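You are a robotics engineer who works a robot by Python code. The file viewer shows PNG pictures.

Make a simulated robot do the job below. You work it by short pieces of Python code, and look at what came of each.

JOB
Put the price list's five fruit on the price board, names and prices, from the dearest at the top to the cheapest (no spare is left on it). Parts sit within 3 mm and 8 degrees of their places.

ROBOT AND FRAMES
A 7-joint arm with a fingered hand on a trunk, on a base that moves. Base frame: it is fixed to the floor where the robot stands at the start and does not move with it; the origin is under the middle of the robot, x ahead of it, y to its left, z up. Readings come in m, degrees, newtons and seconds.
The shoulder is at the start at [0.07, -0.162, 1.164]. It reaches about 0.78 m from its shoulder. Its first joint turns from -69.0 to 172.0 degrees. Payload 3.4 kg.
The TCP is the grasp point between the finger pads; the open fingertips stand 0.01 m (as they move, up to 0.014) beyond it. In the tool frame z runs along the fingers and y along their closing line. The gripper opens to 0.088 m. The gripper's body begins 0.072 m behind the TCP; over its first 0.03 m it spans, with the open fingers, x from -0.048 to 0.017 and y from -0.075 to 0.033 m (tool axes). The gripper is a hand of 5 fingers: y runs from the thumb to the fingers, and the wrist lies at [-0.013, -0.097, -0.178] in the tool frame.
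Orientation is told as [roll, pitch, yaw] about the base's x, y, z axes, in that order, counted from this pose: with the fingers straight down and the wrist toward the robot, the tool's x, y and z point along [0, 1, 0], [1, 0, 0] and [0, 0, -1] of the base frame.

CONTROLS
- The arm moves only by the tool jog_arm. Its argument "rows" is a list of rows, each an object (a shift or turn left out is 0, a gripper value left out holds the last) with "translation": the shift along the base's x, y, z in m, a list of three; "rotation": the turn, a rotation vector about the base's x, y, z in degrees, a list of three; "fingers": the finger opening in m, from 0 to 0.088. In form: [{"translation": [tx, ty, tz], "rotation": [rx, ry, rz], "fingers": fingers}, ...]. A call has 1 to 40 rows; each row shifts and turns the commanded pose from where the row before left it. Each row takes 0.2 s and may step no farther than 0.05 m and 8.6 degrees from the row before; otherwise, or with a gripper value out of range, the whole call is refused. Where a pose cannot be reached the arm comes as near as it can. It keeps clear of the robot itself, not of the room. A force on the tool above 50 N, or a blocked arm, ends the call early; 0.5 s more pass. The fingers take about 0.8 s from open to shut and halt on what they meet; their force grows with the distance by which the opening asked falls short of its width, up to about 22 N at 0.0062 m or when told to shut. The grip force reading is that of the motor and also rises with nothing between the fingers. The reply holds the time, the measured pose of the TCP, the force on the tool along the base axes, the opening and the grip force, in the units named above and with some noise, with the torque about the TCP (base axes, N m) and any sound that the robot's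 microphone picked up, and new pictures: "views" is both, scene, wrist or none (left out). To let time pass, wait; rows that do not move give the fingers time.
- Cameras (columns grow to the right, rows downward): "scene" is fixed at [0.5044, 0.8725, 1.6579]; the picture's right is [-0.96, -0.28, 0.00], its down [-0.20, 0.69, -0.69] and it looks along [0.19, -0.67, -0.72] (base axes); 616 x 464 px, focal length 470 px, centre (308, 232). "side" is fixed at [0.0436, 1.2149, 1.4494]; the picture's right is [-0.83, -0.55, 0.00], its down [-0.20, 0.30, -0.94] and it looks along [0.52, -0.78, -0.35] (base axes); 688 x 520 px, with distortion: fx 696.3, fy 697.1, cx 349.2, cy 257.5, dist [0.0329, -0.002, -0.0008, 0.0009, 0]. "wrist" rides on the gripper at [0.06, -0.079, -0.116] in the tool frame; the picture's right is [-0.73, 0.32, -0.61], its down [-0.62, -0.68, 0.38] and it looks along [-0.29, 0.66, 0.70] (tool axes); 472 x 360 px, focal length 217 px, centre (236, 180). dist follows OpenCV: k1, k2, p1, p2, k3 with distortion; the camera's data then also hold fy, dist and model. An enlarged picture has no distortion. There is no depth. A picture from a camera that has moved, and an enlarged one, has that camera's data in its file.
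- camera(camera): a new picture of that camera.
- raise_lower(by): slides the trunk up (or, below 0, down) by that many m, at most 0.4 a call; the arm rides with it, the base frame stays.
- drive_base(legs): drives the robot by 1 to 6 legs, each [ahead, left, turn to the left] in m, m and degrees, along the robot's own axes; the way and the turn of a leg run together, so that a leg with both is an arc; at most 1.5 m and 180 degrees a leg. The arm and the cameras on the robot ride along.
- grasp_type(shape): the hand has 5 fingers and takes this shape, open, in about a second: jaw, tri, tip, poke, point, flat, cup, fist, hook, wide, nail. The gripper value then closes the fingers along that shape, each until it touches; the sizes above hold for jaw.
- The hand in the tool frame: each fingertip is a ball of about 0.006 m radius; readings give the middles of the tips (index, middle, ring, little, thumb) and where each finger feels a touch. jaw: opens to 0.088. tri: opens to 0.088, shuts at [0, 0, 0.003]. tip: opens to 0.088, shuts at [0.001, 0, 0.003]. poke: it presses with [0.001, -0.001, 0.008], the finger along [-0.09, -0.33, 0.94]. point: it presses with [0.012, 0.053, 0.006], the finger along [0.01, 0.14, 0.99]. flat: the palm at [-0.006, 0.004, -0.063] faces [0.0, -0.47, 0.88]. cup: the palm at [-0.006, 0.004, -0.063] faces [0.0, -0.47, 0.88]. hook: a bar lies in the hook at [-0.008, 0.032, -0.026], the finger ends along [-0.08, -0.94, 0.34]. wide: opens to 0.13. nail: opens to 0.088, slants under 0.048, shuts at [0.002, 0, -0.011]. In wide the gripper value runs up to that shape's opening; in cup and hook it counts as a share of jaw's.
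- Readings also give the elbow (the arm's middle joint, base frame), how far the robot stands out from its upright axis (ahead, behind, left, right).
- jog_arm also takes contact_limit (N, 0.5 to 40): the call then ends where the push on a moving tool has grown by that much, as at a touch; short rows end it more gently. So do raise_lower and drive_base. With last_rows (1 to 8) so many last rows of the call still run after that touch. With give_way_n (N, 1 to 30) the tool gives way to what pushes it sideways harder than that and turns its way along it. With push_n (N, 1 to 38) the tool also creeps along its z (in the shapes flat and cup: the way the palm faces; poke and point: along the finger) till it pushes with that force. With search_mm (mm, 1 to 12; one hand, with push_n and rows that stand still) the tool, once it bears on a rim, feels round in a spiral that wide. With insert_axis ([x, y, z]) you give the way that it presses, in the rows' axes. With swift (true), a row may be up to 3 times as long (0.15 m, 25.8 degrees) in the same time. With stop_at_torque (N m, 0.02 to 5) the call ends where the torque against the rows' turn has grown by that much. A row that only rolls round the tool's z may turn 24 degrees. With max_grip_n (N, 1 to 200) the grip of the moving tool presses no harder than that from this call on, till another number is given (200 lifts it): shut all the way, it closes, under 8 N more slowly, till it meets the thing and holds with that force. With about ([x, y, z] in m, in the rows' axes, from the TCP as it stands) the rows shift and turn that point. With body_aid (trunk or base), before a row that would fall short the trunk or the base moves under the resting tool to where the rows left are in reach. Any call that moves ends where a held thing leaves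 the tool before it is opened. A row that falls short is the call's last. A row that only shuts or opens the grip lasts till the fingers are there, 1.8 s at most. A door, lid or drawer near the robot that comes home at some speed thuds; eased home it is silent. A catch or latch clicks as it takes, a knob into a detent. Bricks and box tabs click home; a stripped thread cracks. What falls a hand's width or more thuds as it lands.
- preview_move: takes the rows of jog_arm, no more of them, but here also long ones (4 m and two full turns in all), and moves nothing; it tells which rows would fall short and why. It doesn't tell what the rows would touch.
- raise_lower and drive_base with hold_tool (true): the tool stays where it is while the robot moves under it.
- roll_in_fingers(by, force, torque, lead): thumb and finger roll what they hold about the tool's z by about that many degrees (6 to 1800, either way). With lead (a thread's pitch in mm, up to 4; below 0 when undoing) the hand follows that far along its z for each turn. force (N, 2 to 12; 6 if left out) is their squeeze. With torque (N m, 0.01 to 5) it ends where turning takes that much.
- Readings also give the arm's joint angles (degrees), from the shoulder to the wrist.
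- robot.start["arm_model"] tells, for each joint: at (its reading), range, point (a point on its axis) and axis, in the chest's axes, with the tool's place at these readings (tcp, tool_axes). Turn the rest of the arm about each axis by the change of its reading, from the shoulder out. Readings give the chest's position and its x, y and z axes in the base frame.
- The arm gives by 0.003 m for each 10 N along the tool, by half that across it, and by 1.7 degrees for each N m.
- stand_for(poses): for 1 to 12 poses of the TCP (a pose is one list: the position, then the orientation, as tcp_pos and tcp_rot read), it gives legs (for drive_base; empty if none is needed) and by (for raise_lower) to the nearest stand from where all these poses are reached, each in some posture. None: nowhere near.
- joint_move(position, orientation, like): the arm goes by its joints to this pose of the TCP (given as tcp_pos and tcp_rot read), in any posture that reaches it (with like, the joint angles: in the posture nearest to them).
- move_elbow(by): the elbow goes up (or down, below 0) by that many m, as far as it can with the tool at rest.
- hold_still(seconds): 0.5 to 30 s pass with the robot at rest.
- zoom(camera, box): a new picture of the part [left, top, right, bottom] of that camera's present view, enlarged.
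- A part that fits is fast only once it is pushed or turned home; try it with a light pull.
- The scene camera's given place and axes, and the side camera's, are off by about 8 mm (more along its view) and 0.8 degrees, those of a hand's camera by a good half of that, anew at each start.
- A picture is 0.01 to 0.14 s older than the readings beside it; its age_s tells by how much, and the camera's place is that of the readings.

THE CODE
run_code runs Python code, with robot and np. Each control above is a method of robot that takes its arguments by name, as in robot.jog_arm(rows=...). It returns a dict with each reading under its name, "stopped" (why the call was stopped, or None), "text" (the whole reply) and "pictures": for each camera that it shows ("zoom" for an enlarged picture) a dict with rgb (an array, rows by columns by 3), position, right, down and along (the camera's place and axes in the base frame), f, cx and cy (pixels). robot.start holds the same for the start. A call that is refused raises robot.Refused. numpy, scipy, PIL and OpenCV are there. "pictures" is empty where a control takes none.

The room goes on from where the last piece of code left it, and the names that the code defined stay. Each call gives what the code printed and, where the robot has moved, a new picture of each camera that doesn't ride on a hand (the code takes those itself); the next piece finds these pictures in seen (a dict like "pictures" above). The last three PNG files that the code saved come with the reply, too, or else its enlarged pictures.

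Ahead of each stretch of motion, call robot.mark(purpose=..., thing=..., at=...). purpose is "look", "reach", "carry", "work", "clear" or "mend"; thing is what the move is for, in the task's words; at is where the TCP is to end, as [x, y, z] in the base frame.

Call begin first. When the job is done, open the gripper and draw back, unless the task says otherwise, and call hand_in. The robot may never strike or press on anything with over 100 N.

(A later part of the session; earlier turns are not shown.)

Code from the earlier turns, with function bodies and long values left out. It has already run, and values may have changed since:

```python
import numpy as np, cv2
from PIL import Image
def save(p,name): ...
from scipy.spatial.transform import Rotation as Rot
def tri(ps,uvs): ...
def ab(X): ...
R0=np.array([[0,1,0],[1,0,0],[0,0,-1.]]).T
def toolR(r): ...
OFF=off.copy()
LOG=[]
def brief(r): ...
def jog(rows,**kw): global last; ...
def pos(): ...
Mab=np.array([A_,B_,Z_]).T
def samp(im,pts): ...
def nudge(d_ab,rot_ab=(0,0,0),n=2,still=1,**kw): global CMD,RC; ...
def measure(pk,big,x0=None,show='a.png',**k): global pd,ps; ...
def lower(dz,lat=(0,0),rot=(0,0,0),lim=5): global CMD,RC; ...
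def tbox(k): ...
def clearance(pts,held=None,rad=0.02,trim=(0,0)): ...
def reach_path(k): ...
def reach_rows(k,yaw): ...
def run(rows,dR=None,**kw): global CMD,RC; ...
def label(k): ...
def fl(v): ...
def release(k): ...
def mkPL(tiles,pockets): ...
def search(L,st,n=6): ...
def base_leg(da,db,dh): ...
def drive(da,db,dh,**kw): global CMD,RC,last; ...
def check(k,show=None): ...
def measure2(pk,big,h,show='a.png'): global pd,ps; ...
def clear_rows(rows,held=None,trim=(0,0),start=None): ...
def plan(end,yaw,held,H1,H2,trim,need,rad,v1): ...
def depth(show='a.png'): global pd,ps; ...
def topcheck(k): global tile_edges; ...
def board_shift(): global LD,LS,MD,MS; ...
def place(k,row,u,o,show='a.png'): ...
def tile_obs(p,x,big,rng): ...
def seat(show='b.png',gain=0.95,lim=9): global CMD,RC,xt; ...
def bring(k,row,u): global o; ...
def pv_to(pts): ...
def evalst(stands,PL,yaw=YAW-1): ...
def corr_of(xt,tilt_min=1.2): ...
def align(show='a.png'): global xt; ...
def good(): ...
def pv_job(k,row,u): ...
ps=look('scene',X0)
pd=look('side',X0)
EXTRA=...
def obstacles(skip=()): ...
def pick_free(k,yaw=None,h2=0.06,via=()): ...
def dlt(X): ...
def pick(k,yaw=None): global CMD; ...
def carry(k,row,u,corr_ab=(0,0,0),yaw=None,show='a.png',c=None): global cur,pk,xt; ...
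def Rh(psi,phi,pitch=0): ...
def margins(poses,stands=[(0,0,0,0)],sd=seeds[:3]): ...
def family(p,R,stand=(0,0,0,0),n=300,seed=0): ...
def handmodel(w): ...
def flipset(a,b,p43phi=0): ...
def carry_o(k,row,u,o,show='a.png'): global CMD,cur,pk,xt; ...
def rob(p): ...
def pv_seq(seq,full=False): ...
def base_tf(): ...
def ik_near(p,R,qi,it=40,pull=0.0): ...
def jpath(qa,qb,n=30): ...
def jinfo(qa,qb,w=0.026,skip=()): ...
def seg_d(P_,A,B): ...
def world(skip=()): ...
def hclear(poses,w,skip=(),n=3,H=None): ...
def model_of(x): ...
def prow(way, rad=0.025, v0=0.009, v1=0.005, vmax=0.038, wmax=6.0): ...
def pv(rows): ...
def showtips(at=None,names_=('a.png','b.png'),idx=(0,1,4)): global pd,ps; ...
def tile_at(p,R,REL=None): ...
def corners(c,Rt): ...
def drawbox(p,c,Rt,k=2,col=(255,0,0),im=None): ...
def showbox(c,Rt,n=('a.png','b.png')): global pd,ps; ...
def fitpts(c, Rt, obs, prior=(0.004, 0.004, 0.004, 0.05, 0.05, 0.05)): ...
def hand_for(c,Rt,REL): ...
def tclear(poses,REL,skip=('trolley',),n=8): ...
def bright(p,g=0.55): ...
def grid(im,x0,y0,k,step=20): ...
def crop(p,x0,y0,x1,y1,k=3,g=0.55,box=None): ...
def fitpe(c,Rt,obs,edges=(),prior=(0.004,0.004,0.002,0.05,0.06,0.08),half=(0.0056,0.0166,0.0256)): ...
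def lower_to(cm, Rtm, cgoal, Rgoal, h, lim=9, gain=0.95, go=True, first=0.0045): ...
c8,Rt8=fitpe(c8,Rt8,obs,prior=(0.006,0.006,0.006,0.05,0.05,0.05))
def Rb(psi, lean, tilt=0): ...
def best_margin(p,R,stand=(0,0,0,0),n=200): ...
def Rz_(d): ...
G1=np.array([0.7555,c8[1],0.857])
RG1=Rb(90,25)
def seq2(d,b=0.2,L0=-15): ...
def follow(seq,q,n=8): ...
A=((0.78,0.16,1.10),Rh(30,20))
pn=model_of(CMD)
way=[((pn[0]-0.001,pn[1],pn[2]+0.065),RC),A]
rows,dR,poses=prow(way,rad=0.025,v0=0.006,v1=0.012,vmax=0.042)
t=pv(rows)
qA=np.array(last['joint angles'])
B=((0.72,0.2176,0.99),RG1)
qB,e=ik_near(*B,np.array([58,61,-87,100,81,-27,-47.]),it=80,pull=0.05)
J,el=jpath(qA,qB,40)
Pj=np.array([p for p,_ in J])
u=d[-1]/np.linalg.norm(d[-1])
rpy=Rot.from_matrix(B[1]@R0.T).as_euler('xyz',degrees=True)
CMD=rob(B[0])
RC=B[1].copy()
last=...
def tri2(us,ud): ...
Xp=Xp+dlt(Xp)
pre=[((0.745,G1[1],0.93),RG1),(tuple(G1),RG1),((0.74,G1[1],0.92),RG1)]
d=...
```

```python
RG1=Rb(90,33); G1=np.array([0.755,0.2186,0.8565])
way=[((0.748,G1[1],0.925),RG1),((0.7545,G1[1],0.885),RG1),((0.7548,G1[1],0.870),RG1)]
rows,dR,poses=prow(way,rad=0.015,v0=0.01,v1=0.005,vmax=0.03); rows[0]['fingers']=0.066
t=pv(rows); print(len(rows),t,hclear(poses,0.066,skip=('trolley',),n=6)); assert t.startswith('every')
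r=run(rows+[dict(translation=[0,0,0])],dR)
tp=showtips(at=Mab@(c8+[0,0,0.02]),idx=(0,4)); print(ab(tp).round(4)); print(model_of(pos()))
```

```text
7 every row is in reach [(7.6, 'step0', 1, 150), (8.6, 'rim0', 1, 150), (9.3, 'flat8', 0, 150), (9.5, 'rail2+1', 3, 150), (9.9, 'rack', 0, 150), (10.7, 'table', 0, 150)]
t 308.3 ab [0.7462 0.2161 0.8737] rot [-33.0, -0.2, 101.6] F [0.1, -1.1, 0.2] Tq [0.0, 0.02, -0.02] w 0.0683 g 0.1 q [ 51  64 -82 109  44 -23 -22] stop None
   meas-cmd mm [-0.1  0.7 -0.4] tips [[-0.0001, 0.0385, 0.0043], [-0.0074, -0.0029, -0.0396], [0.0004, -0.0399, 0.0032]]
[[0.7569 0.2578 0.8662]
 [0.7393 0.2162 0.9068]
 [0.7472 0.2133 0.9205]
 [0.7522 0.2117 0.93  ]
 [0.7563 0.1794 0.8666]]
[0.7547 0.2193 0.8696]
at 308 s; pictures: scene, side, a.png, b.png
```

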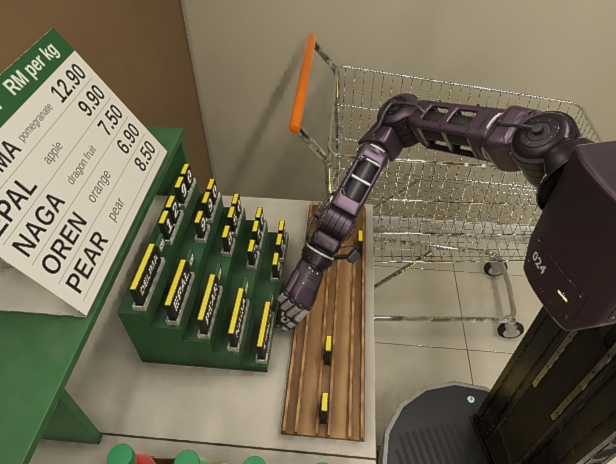

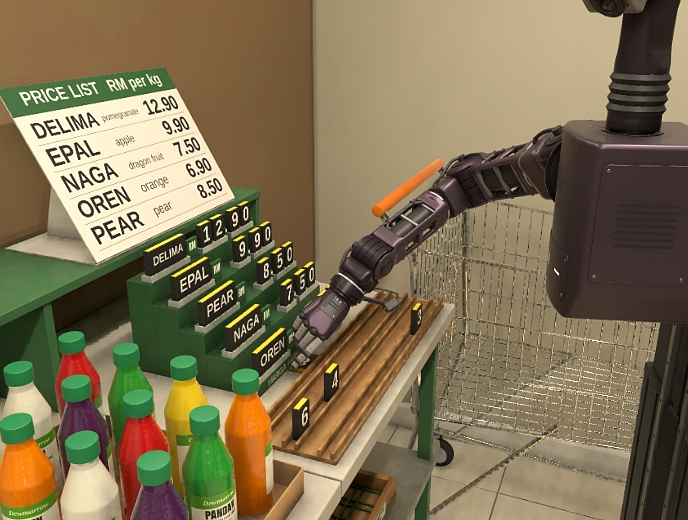

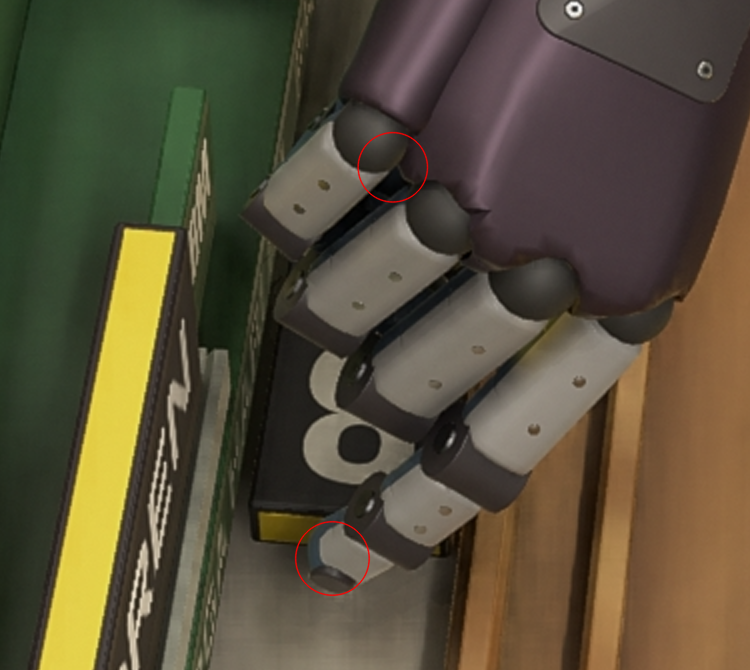

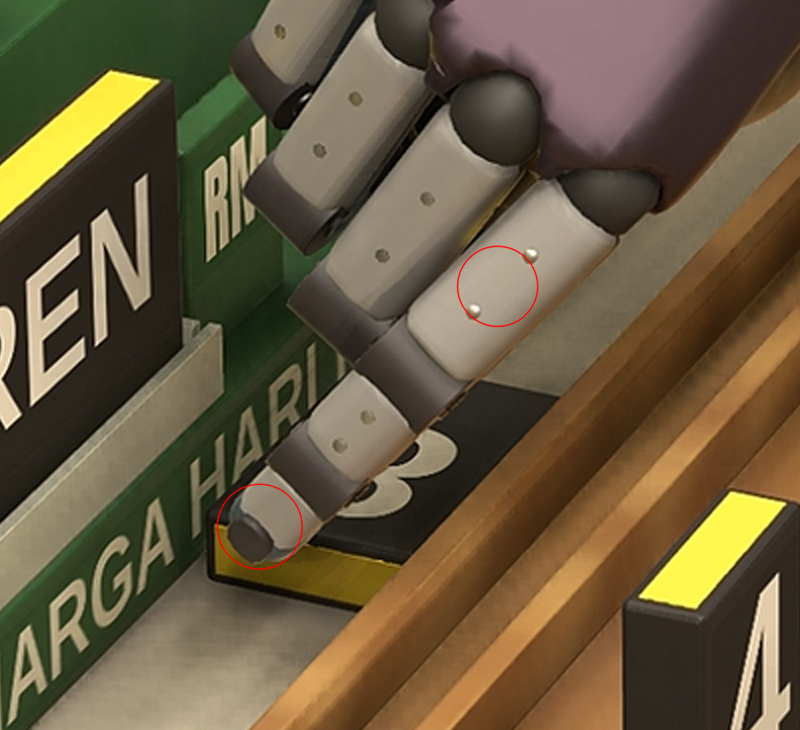

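```python
for nm,us,ud in [('little',(241,213),(230,65)),('ring',(275,315),(243,190)),('nail',(331,580),(251,537)),('pip low',(497,513),(432,426))]:
    X,e=tri2(us,ud); print(nm,ab(X).round(4),round(e*1000,1))
w=robot.camera(camera='wrist')['pictures']['wrist']
Image.fromarray(bright(w,0.7)['rgb']).resize((944,720),Image.LANCZOS).save('w.png')
```

```text
little [0.7729 0.2321 0.924 ] 0.2
ring [0.7668 0.241  0.9094] 0.1
nail [0.7564 0.2621 0.8667] 0.2
pip low [0.7287 0.2613 0.8897] 0.7
at 308 s; pictures: w.png
```

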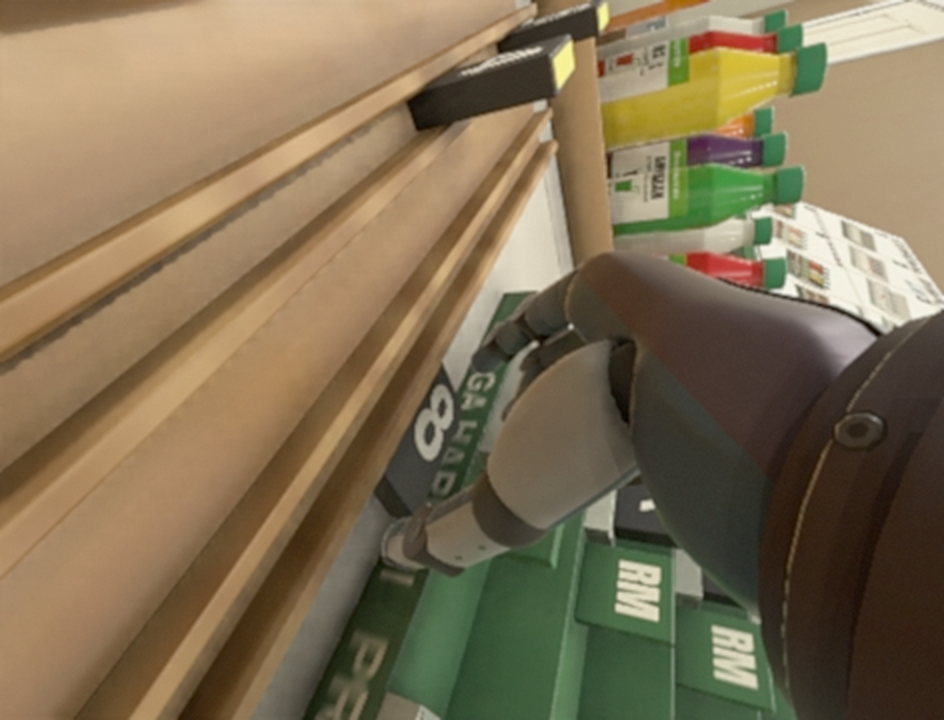

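```python
rows=[dict(translation=fl(Mab@np.array([0.0002*(i<2),-0.0005*(i<2),-d]))) for i,d in enumerate((0.004,0.004,0.0025,0.0015,0.0012))]+[dict(translation=[0,0,0])]
r=run(rows,contact_limit=3)
if r['stopped']: CMD[2]=pos()[2]
print(last.get('touch'))
tp=showtips(at=Mab@(c8+[0,0,0.01]),idx=(0,4)); print(ab(tp).round(4)); print(model_of(pos()))
z=robot.zoom(camera='wrist',box=[160,160,290,300])['pictures']['zoom']; save(bright(z,0.7),'w.png')
```

```text
t 309.7 ab [0.7474 0.214  0.8608] rot [-33.0, -0.2, 101.5] F [0.0, 0.1, 1.0] Tq [0.01, 0.0, -0.01] w 0.0683 g 0.0 q [ 49  63 -83 107  43 -22 -22] stop None
   meas-cmd mm [ 0.7 -0.4 -0.1] tips [[-0.0001, 0.0385, 0.0043], [-0.0074, -0.0029, -0.0396], [0.0004, -0.0399, 0.0032]]
None
[[0.7582 0.2558 0.8533]
 [0.7406 0.2142 0.8939]
 [0.7484 0.2112 0.9076]
 [0.7534 0.2096 0.9171]
 [0.7574 0.1774 0.8537]]
[0.7559 0.2172 0.8567]
at 310 s; pictures: scene, side, a.png, b.png, w.png
```

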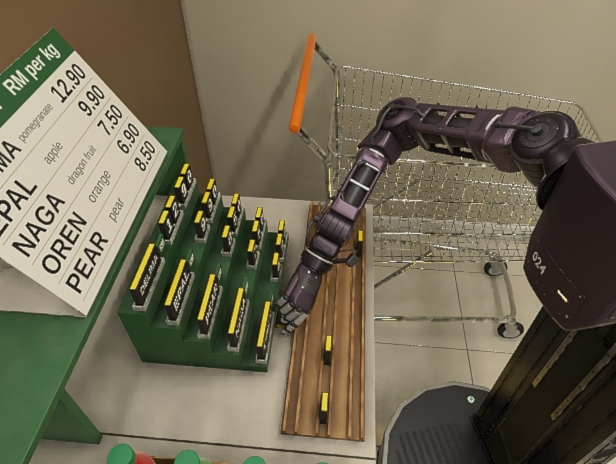

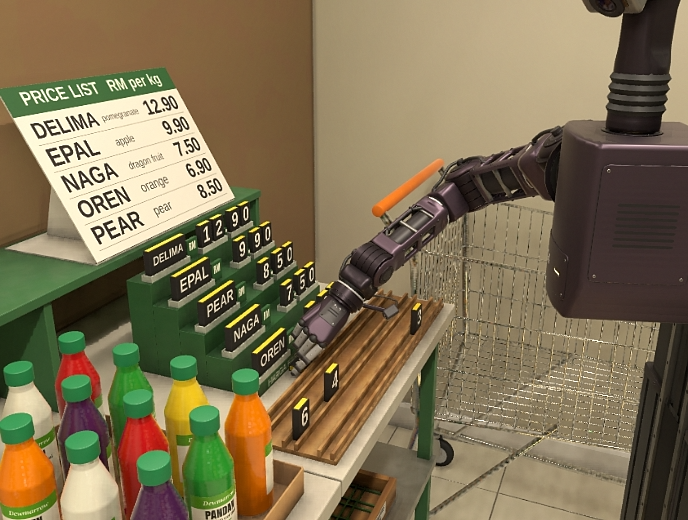

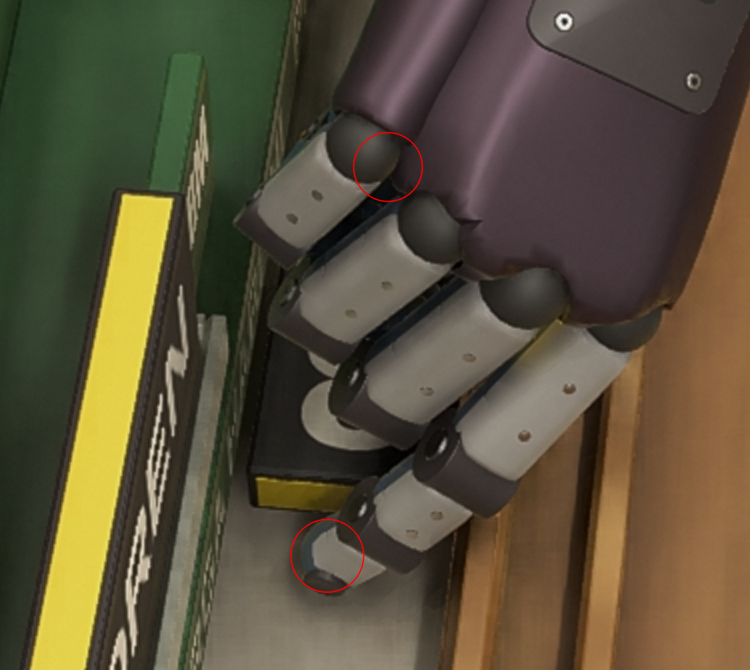

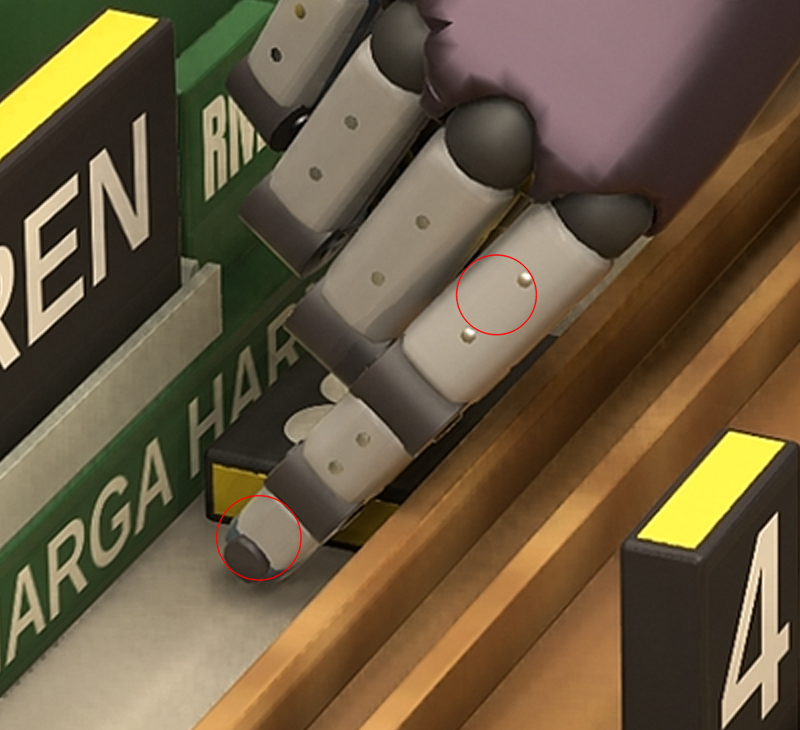

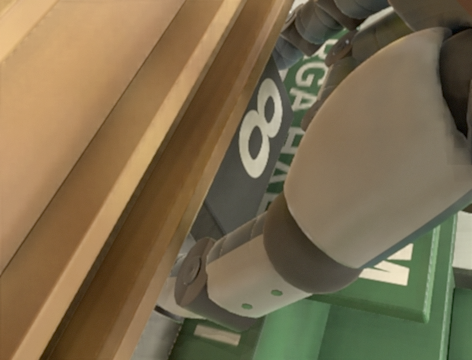

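```python
r=run([dict(fingers=0.0),dict(fingers=0.0)],max_grip_n=7)
print(last.get('touch'))
tp=showtips(at=Mab@(c8+[0,0,0.01]),idx=(0,4)); print(ab(tp).round(4)); print(model_of(pos()))
z=robot.zoom(camera='wrist',box=[160,160,290,300])['pictures']['zoom']; save(bright(z,0.7),'w.png')
```

```text
t 311.4 ab [0.7475 0.2139 0.8606] rot [-33.0, -0.1, 101.5] F [0.5, 0.7, -0.4] Tq [0.0, -0.02, 0.0] w 0.0477 g 7.0 q [ 49  63 -83 107  43 -22 -22] stop None
   meas-cmd mm [ 0.8 -0.5 -0.3] tips [[-0.0002, 0.0292, 0.0043], [-0.008, -0.0028, -0.0428], [-0.0007, -0.0312, 0.0021]]
[[0.0003, 0.0257, 0.0029], None, None, None, [-0.0005, -0.0267, 0.0035]]
[[0.7584 0.2463 0.8531]
 [0.7394 0.2142 0.8968]
 [0.7465 0.2107 0.9092]
 [0.7517 0.2101 0.919 ]
 [0.7578 0.1859 0.8551]]
[0.756  0.2171 0.8565]
at 311 s; pictures: scene, side, a.png, b.png, w.png
```

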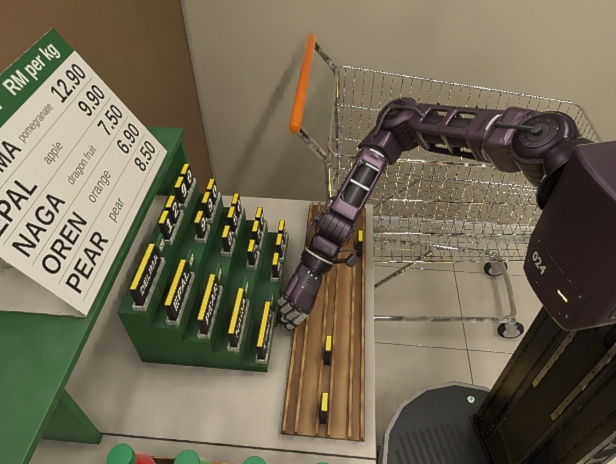

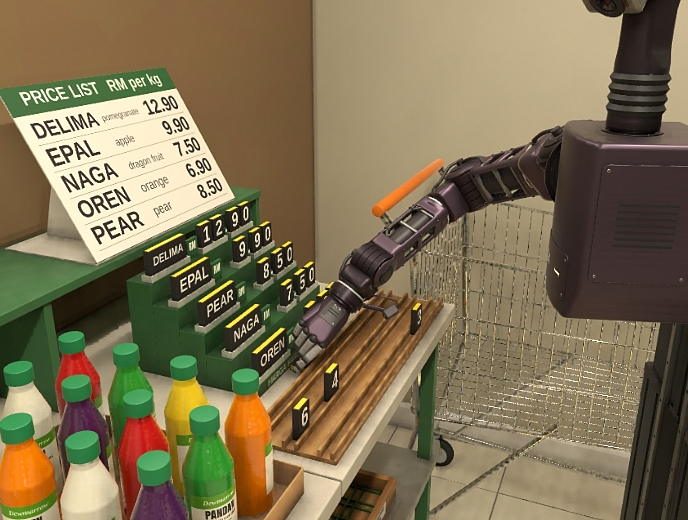

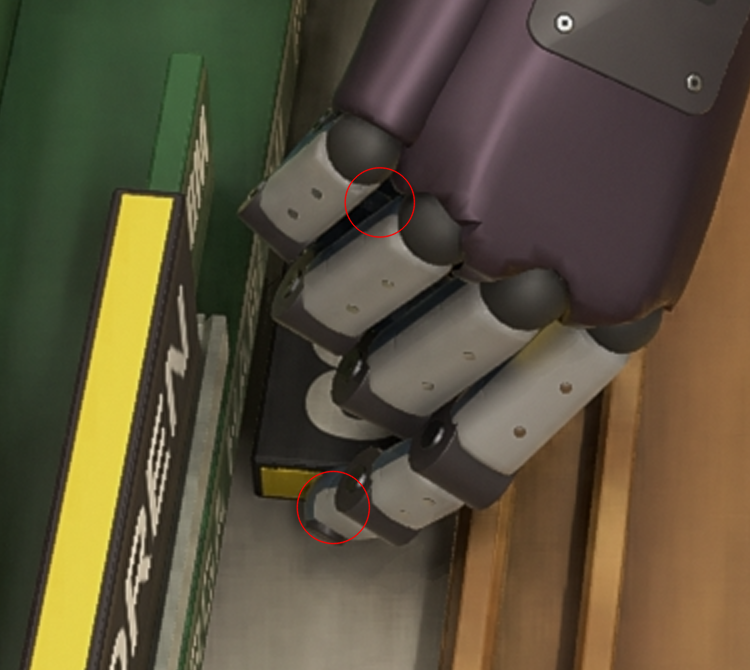

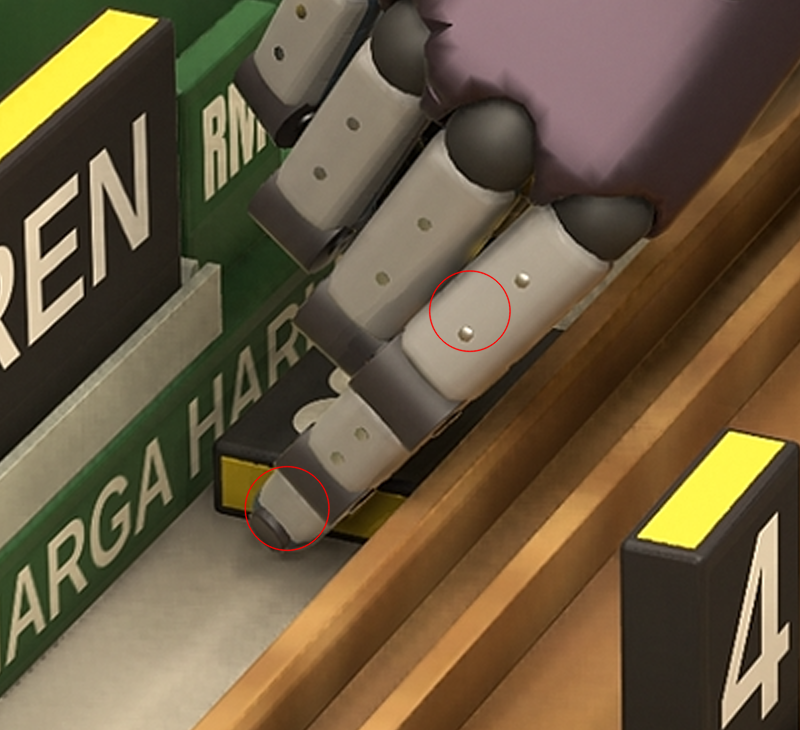

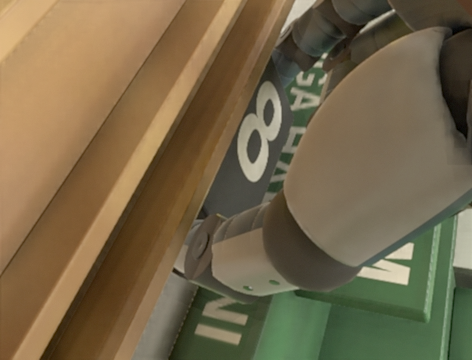

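```python
c8g=np.array([0.7562,0.2158,0.8517]); Rt8g=np.array([[0,0,-1],[-1,0,0],[0,1,0]]).T.astype(float)
pm0=model_of(pos()); R_=Mab.T@toolR(last); REL=(R_.T@(c8g-pm0),R_.T@Rt8g); EXTRA.pop('flat8',None)
pn=model_of(CMD); print(pn,pm0)
def tipmodel(w):
    H=handmodel(w).copy(); H[0,0]=0; H[3,0]=0.002; H[6,0]=0.004; H[1]=[-0.008,-0.003,-0.04,0.006]; H[4]=[-0.009,0.005,-0.024,0.007]; H[7]=[-0.009,0.027,-0.023,0.008]; H[10]=[-0.039,0.014,-0.037,0.008]; H[8]=[-0.024,0.02,-0.028,0.008]; return H
def RZm(d): return Rot.from_euler('z',d,degrees=True).as_matrix()
for d in (60,75,90):
  for b in (0.17,0.2,0.23):
    e,Re=hand_for(np.array([0.694,b,0.8622+0.0058]),RZm(-d)@Rt8g,REL)
    way=[((pn[0]+0.0003,pn[1],pn[2]+0.026),RC),((0.715,0.5*(b+0.217),0.905),Rz_(-d*0.25)@RC),((e[0],e[1],e[2]+0.028),Re),((e[0],e[1],e[2]+0.003),Re)]
    rows,dR,poses=prow(way,rad=0.008,v0=0.005,v1=0.004,vmax=0.02,wmax=6)
    R2a=Rz_(90-d)@Rb(90,-20); Rf=Rb(90,70)
    rest=[((e[0],e[1],0.91),Re),((0.70,b,0.91),R2a),((0.702,b,0.871),R2a),((0.70,b,0.92),R2a),((0.68,0.225,0.95),Rb(90,30)),((0.6667,0.235,0.93),Rf),((0.6667,0.235,0.888),Rf),((0.6667,0.235,0.95),Rf)]
    C0,R0_=CMD.copy(),RC.copy(); rr=[]; c_=rob((e[0],e[1],e[2]+0.003)); Rp=Re
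    for p,Rn in rest:
        x=rob(p); rr.append(dict(translation=fl(x-c_),rotation=fl(np.degrees(Rot.from_matrix(Rn@Rp.T).as_rotvec())))); c_=x; Rp=Rn
    print(d,b,len(rows),pv(rows+rr)[:200],hclear(poses[15:],0.05,skip=('trolley',),n=3,H=tipmodel(0.05)))
```

```text
[0.7552 0.2176 0.8568] [0.756  0.2171 0.8565]
60 0.17 14 every row is in reach [(5.9, 'OREN', 10, 0), (6.3, 'rail1+1', 2, 135), (6.6, 'rail2+1', 0, 135)]
60 0.2 14 would fall short: row 15 (row 15: the arm would meet the robot's body; short by 0.011 m and 2.0 degrees; another posture of the arm reaches the last pose; with body_aid the robot looks for a place fro [(5.8, 'OREN', 10, 0), (6.3, 'rail1+1', 2, 135), (6.6, 'rail2+1', 0, 135)]
60 0.23 14 would fall short: row 15, 16, 17, 18, 19, 20 (row 15: the arm would meet the robot's body; short by 0.011 m and 0.0 degrees; another posture of the arm reaches the last pose; with body_aid the robot l [(5.8, 'OREN', 10, 0), (6.3, 'rail1+1', 2, 135), (6.6, 'rail2+1', 0, 135)]
75 0.17 17 would fall short: row 14, 15, 16, 17, 18 (row 14: joint 3, 6 at its end (1 is at the shoulder); short by 0.004 m and 7.0 degrees; another posture of the arm reaches the last pose; with body_aid the ro [(5.5, 'rail2+1', 0, 135), (5.9, 'OREN', 10, 0), (6.7, 'rail1-1', 2, 135)]
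75 0.2 17 would fall short: row 14, 15, 16, 17, 18, 19, 20, 21, 22, 23 (row 14: the arm would meet the robot's body; short by 0.001 m and 5.0 degrees; another posture of the arm reaches the last pose; with body [(5.5, 'rail2+1', 0, 135), (5.8, 'OREN', 10, 0), (6.7, 'rail1-1', 2, 135)]
75 0.23 17 would fall short: row 13, 14, 15, 16, 17, 18 (row 13: the arm would meet the robot's body; short by 0.003 m and 6.0 degrees; another posture of the arm reaches the last pose; with body_aid the robot l [(5.5, 'rail2+1', 0, 135), (5.8, 'OREN', 10, 0), (6.7, 'rail1-1', 2, 135)]
90 0.17 19 would fall short: row 14, 15, 16, 17, 18, 19, 20, 21, 22, 23, 24, 25 (row 14: the arm would meet the robot's body; short by 0.001 m and 5.0 degrees; another posture of the arm reaches the last pose; w [(5.4, 'rail2+1', 0, 135), (5.9, 'OREN', 10, 0), (6.2, 'rail1-1', 2, 135)]
90 0.2 19 would fall short: row 13, 14, 15, 16, 17, 18, 19, 20, 21, 22, 23, 24, 25 (row 13: the arm would meet the robot's body; short by 0.001 m and 3.0 degrees; another posture of the arm reaches the last pos [(5.4, 'rail2+1', 0, 135), (5.8, 'OREN', 10, 0), (6.2, 'rail1-1', 2, 135)]
90 0.23 19 would fall short: row 13, 14, 15, 16, 17, 18, 19, 20 (row 13: joint 3, 6 at its end (1 is at the shoulder); short by 0.003 m and 6.0 degrees; another posture of the arm reaches the last pose; with bod [(5.4, 'rail2+1', 0, 135), (5.8, 'OREN', 10, 0), (6.2, 'rail1-1', 2, 135)]
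at 311 s; pictures: scene, side
```

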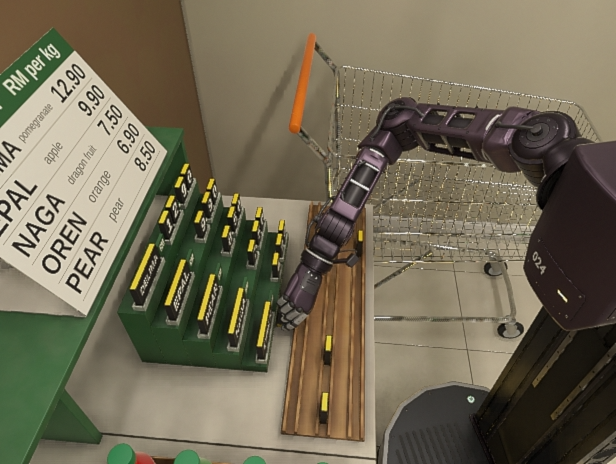

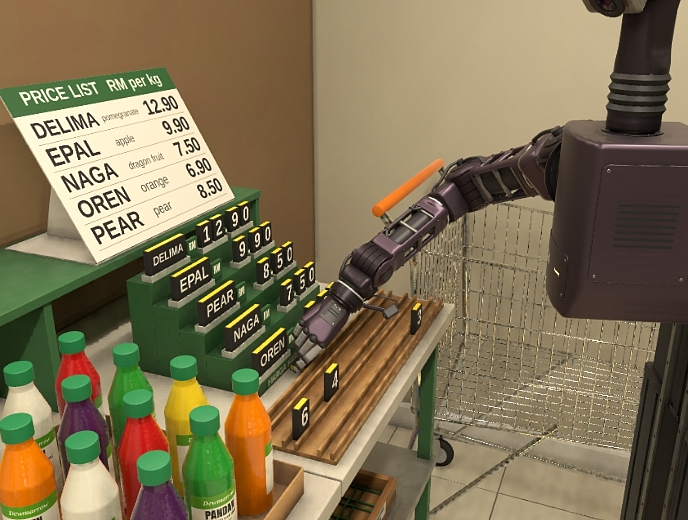

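```python
def seqrows(seq,c_,Rp):
    rr=[]
    for p,Rn in seq:
        x=rob(p); rr.append(dict(translation=fl(x-c_),rotation=fl(np.degrees(Rot.from_matrix(Rn@Rp.T).as_rotvec())))); c_=x; Rp=Rn
    return rr
for d in (40,45,50,55):
  for b in (0.16,0.19):
    e,Re=hand_for(np.array([0.694,b,0.8622+0.0058]),RZm(-d)@Rt8g,REL)
    way=[((pn[0]+0.0003,pn[1],pn[2]+0.026),RC),((0.715,0.5*(b+0.217),0.905),Rz_(-d*0.35)@RC),((e[0],e[1],e[2]+0.028),Re),((e[0],e[1],e[2]+0.003),Re)]
    rows,dR,poses=prow(way,rad=0.008,v0=0.005,v1=0.004,vmax=0.02,wmax=6)
    R2a=Rz_(90-d)@Rb(90,-20); Rf=Rb(90,70); g=np.array([0.694+0.009*np.sin(np.radians(d)),b+0.009*np.cos(np.radians(d)),0.873])
    rest=[(tuple(e),Re),((e[0],e[1],0.90),Re),((g[0],g[1],0.90),R2a),(tuple(g),R2a),((g[0],g[1],0.92),R2a),((0.68,0.225,0.95),Rb(90,30)),((0.6667,0.235,0.93),Rf),((0.6667,0.235,0.888),Rf),((0.6667,0.235,0.95),Rf)]
    rr=seqrows(rest,rob((e[0],e[1],e[2]+0.003)),Re)
    print(d,b,len(rows),pv(rows+rr)[:200],hclear([(g,R2a)],0.046,skip=('trolley',),n=5,H=tipmodel(0.046)))
print(hclear([((0.6667,0.235,0.888),Rb(90,70))],0.044,skip=('trolley',),n=6,H=tipmodel(0.044)))
```

```text
40 0.16 11 every row is in reach [(2.0, 'rail1+1', 0, 0), (4.6, 'rail2-1', 2, 0), (4.8, 'rail2+1', 2, 0), (10.2, 'rack', 0, 0), (12.8, 'rail1-1', 0, 0)]
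40 0.19 11 every row is in reach [(2.0, 'rail1+1', 0, 0), (4.6, 'rail2-1', 2, 0), (4.8, 'rail2+1', 2, 0), (10.2, 'rack', 0, 0), (12.8, 'rail1-1', 0, 0)]
45 0.16 12 every row is in reach [(2.0, 'rail1+1', 0, 0), (4.0, 'rail2-1', 2, 0), (5.6, 'rail2+1', 2, 0), (10.2, 'rack', 0, 0), (14.8, 'rail1-1', 0, 0)]
45 0.19 12 every row is in reach [(2.0, 'rail1+1', 0, 0), (4.0, 'rail2-1', 2, 0), (5.6, 'rail2+1', 2, 0), (10.2, 'rack', 0, 0), (14.8, 'rail1-1', 0, 0)]
50 0.16 13 every row is in reach [(2.4, 'rail1+1', 0, 0), (3.3, 'rail2-1', 2, 0), (6.5, 'rail2+1', 2, 0), (10.2, 'rack', 0, 0), (17.0, 'rail1-1', 0, 0)]
50 0.19 13 every row is in reach [(2.4, 'rail1+1', 0, 0), (3.3, 'rail2-1', 2, 0), (6.5, 'rail2+1', 2, 0), (10.2, 'rack', 0, 0), (17.0, 'rail1-1', 0, 0)]
55 0.16 13 every row is in reach [(2.8, 'rail2-1', 2, 0), (3.4, 'rail1+1', 0, 0), (7.7, 'rail2+1', 2, 0), (10.2, 'rack', 0, 0), (17.2, 'table', 0, 0)]
55 0.19 13 every row is in reach [(2.8, 'rail2-1', 2, 0), (3.4, 'rail1+1', 0, 0), (7.7, 'rail2+1', 2, 0), (10.2, 'rack', 0, 0), (17.2, 'table', 0, 0)]
[(7.7, 'M7', 3, 0), (19.1, 'rail1+1', 0, 0), (20.1, 'rail1-1', 2, 0), (25.0, 'rail0+1', 16, 0), (26.8, 'rack', 2, 0), (29.4, 'rail0-1', 12, 0)]
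at 311 s; pictures: scene, side
```

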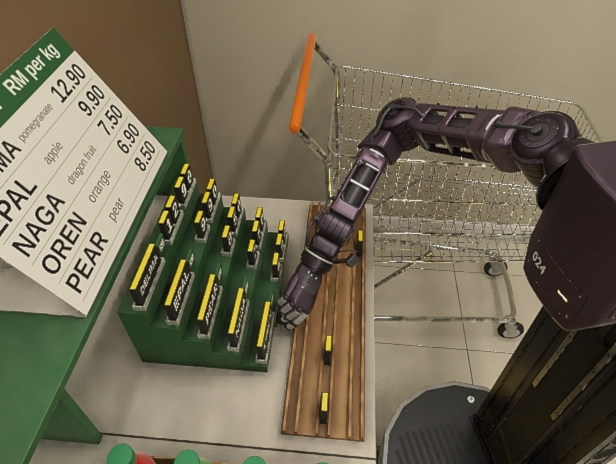

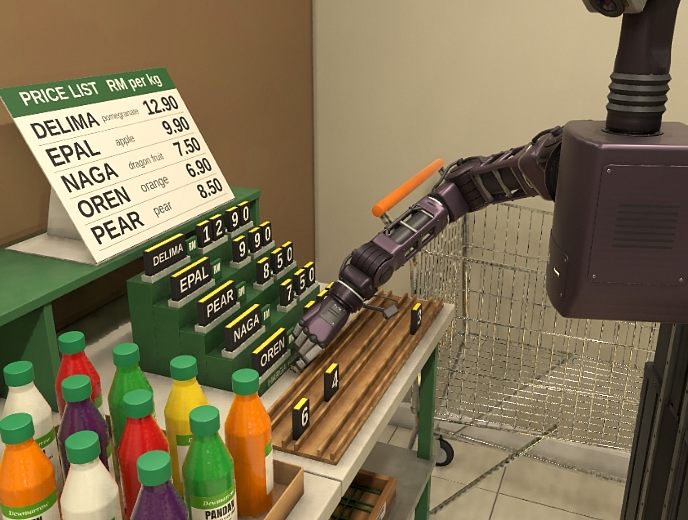

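```python
d=50; b=0.19
cI=np.array([0.694,b,0.8622+0.0058]); RtI=RZm(-d)@Rt8g
e,Re=hand_for(cI,RtI,REL)
way=[((pn[0]+0.0003,pn[1],pn[2]+0.028),RC),((0.718,0.204,0.903),Rz_(-d*0.4)@RC),((e[0],e[1],e[2]+0.024),Re),((e[0],e[1],e[2]+0.004),Re)]
rows,dR,poses=prow(way,rad=0.008,v0=0.004,v1=0.004,vmax=0.02,wmax=5); t=pv(rows); assert t.startswith('every'); print(len(rows),tclear(poses[25:],REL))
robot.mark(purpose='mend',thing='spare digit 8: lay it on the rack rails to regrip it',at=fl(rob(e)))
r=run(rows+[dict(translation=[0,0,0])],dR); print(last.get('touch'))
c,Rt=tile_at(model_of(pos()),toolR(last),REL); print(c.round(4)); showbox(c,Rt)
z=robot.zoom(camera='wrist',box=[160,160,290,300])['pictures']['zoom']; save(bright(z,0.7),'w.png')
```

```text
14 [(3.5, 'step0', 0), (3.8, 'rail1+1', 125), (3.8, 'rail2-1', 125), (5.0, 'rail1-1', 125), (5.0, 'rim0', 0), (5.3, 'rail2+1', 125), (9.0, 'OREN', 0), (11.1, 'RM0', 0)]
t 316.1 ab [0.6855 0.1868 0.8822] rot [-32.8, -0.3, 51.5] F [-1.1, 0.1, -0.5] Tq [0.03, -0.02, 0.01] w 0.0468 g 7.2 q [ -7  12  -7 130  -7 -77 -24] stop None
   meas-cmd mm [-0.7 -1.3  1.3] tips [[-0.0006, 0.0292, 0.003], [-0.0086, -0.0023, -0.0488], [0.0005, -0.0306, 0.0035]]
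[[-0.0003, 0.0258, 0.0029], None, None, None, [0.0, -0.0261, 0.0026]]
[0.6933 0.1887 0.8733]
at 316 s; pictures: scene, side, a.png, b.png, w.png
```

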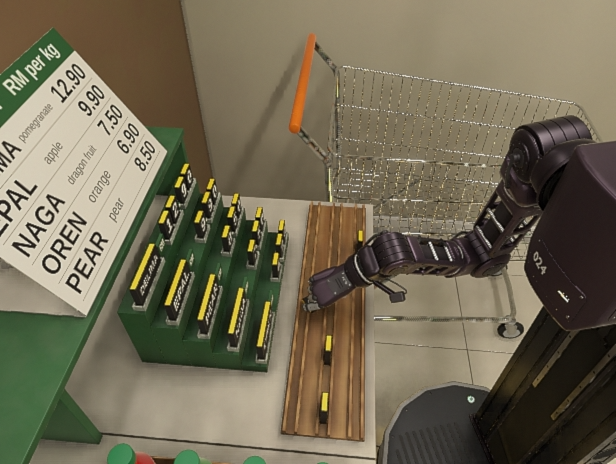

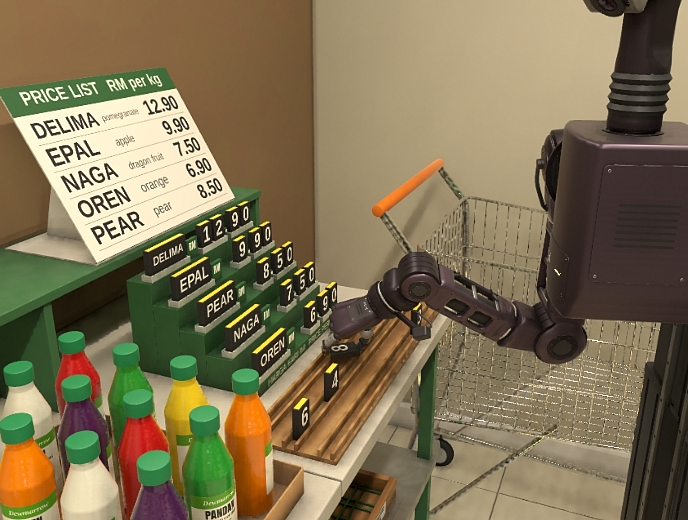

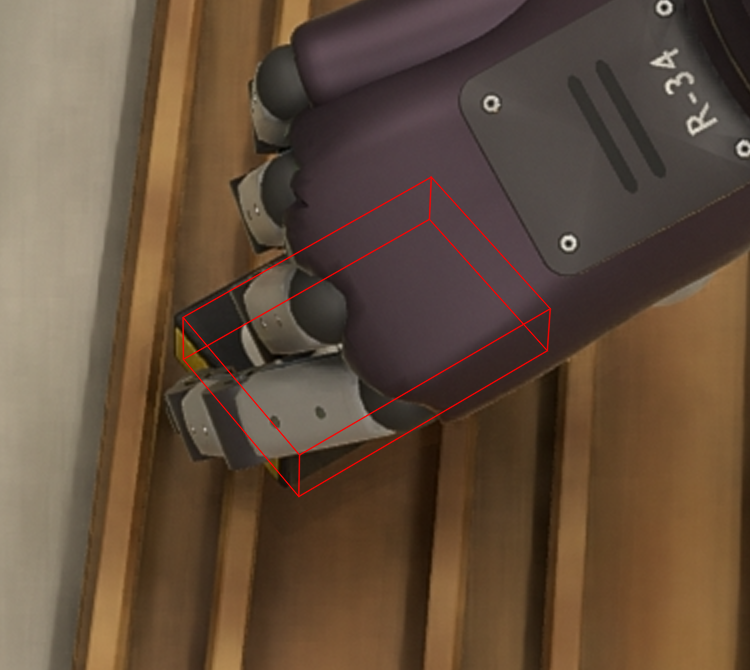

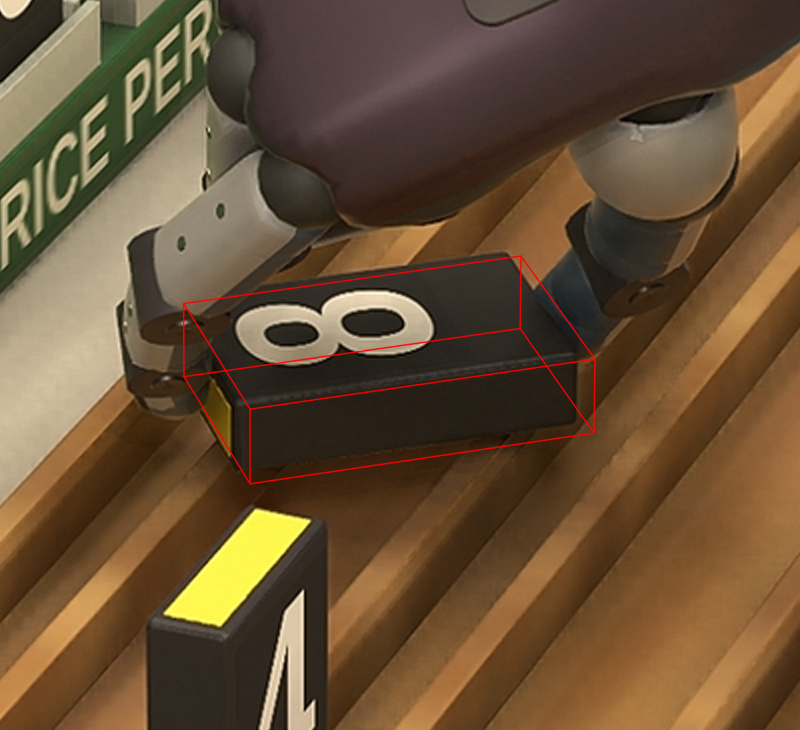

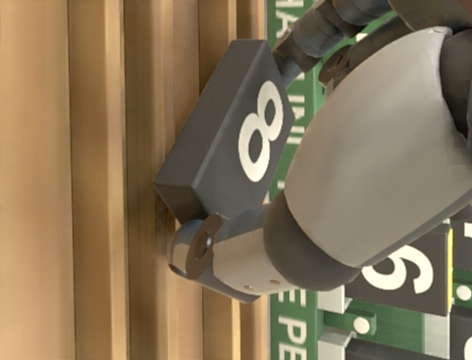

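```python
rows=[dict(translation=[0,0,-d_]) for d_ in (0.0025,0.002,0.0015)]+[dict(translation=[0,0,0])]
t=pv(rows); print(t); assert t.startswith('every')
r=run(rows,contact_limit=3)
if r['stopped']: CMD[2]=pos()[2]
c,Rt=tile_at(model_of(pos()),toolR(last),REL); print(c.round(4),last.get('touch'),last['elbow']); showbox(cI+[0.0015,0,0],RtI)
```

```text
every row is in reach
t 317.4 ab [0.6841 0.1888 0.8786] rot [-32.8, -0.4, 51.6] F [0.4, -0.6, 0.7] Tq [0.01, -0.02, 0.01] w 0.0466 g 6.8 q [ -7  12  -7 129  -8 -76 -24] stop stopped in row 4: the force on the tool changed by as much as was asked; the commanded pose now lies on the row's line, as far along as the tool got
   meas-cmd mm [-2.1  0.7  3.7] tips [[0.0002, 0.0289, 0.0033], [-0.0086, -0.0023, -0.0488], [-0.0008, -0.0302, 0.0019]]
[0.6919 0.1907 0.8697] [[-0.0001, 0.0262, 0.003], None, None, None, [-0.0008, -0.0263, 0.0021]] [0.3246, 0.1401, 0.9264]
at 317 s; pictures: scene, side, a.png, b.png
```

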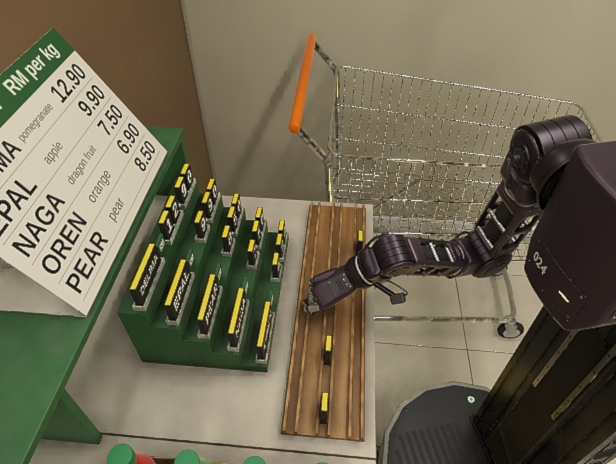

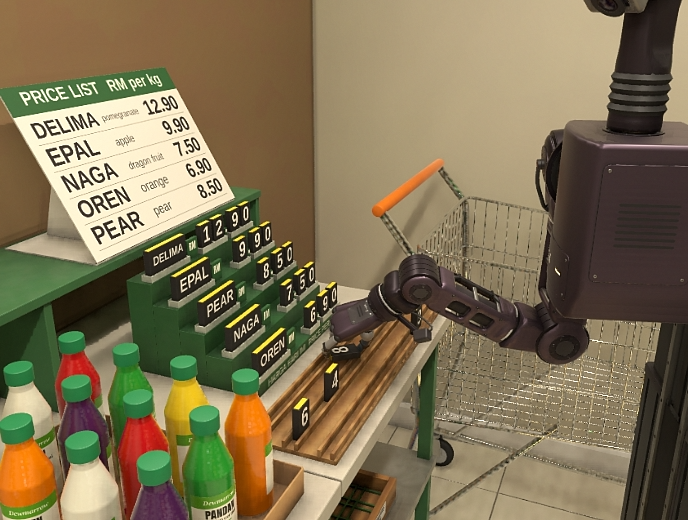

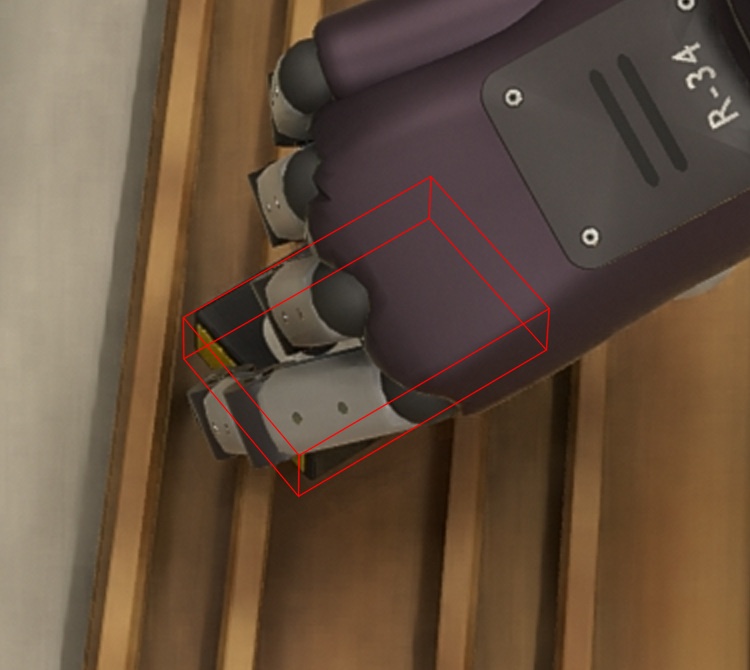

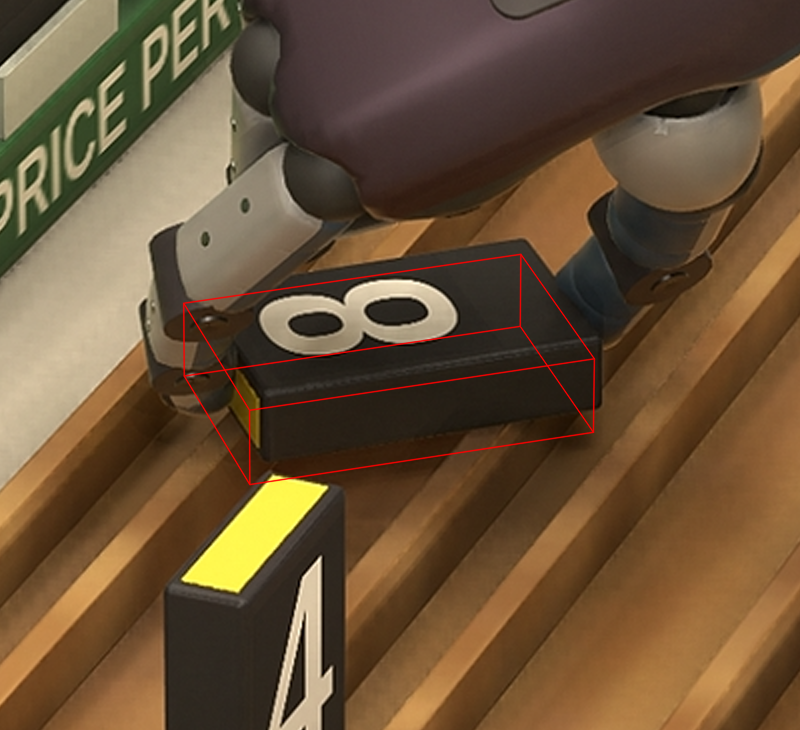

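```python
CMD=pos().copy()
r=run([dict(fingers=0.056),dict(translation=[0,0,0.002],fingers=0.064)])
showbox(cI,RtI)
z=robot.zoom(camera='wrist',box=[160,160,290,300])['pictures']['zoom']; save(bright(z,0.7),'w.png')
```

```text
t 318.7 ab [0.6853 0.1882 0.8789] rot [-32.8, -0.3, 51.7] F [-0.3, 0.5, -0.5] Tq [0.03, -0.02, 0.0] w 0.0636 g 0.0 q [ -7  12  -7 130  -7 -76 -24] stop None
   meas-cmd mm [ 1.2 -0.6 -1.7] tips [[-0.0001, 0.0377, 0.0026], [-0.0079, -0.0031, -0.041], [-0.0001, -0.0379, 0.0035]]
at 319 s; pictures: scene, side, a.png, b.png, w.png
```

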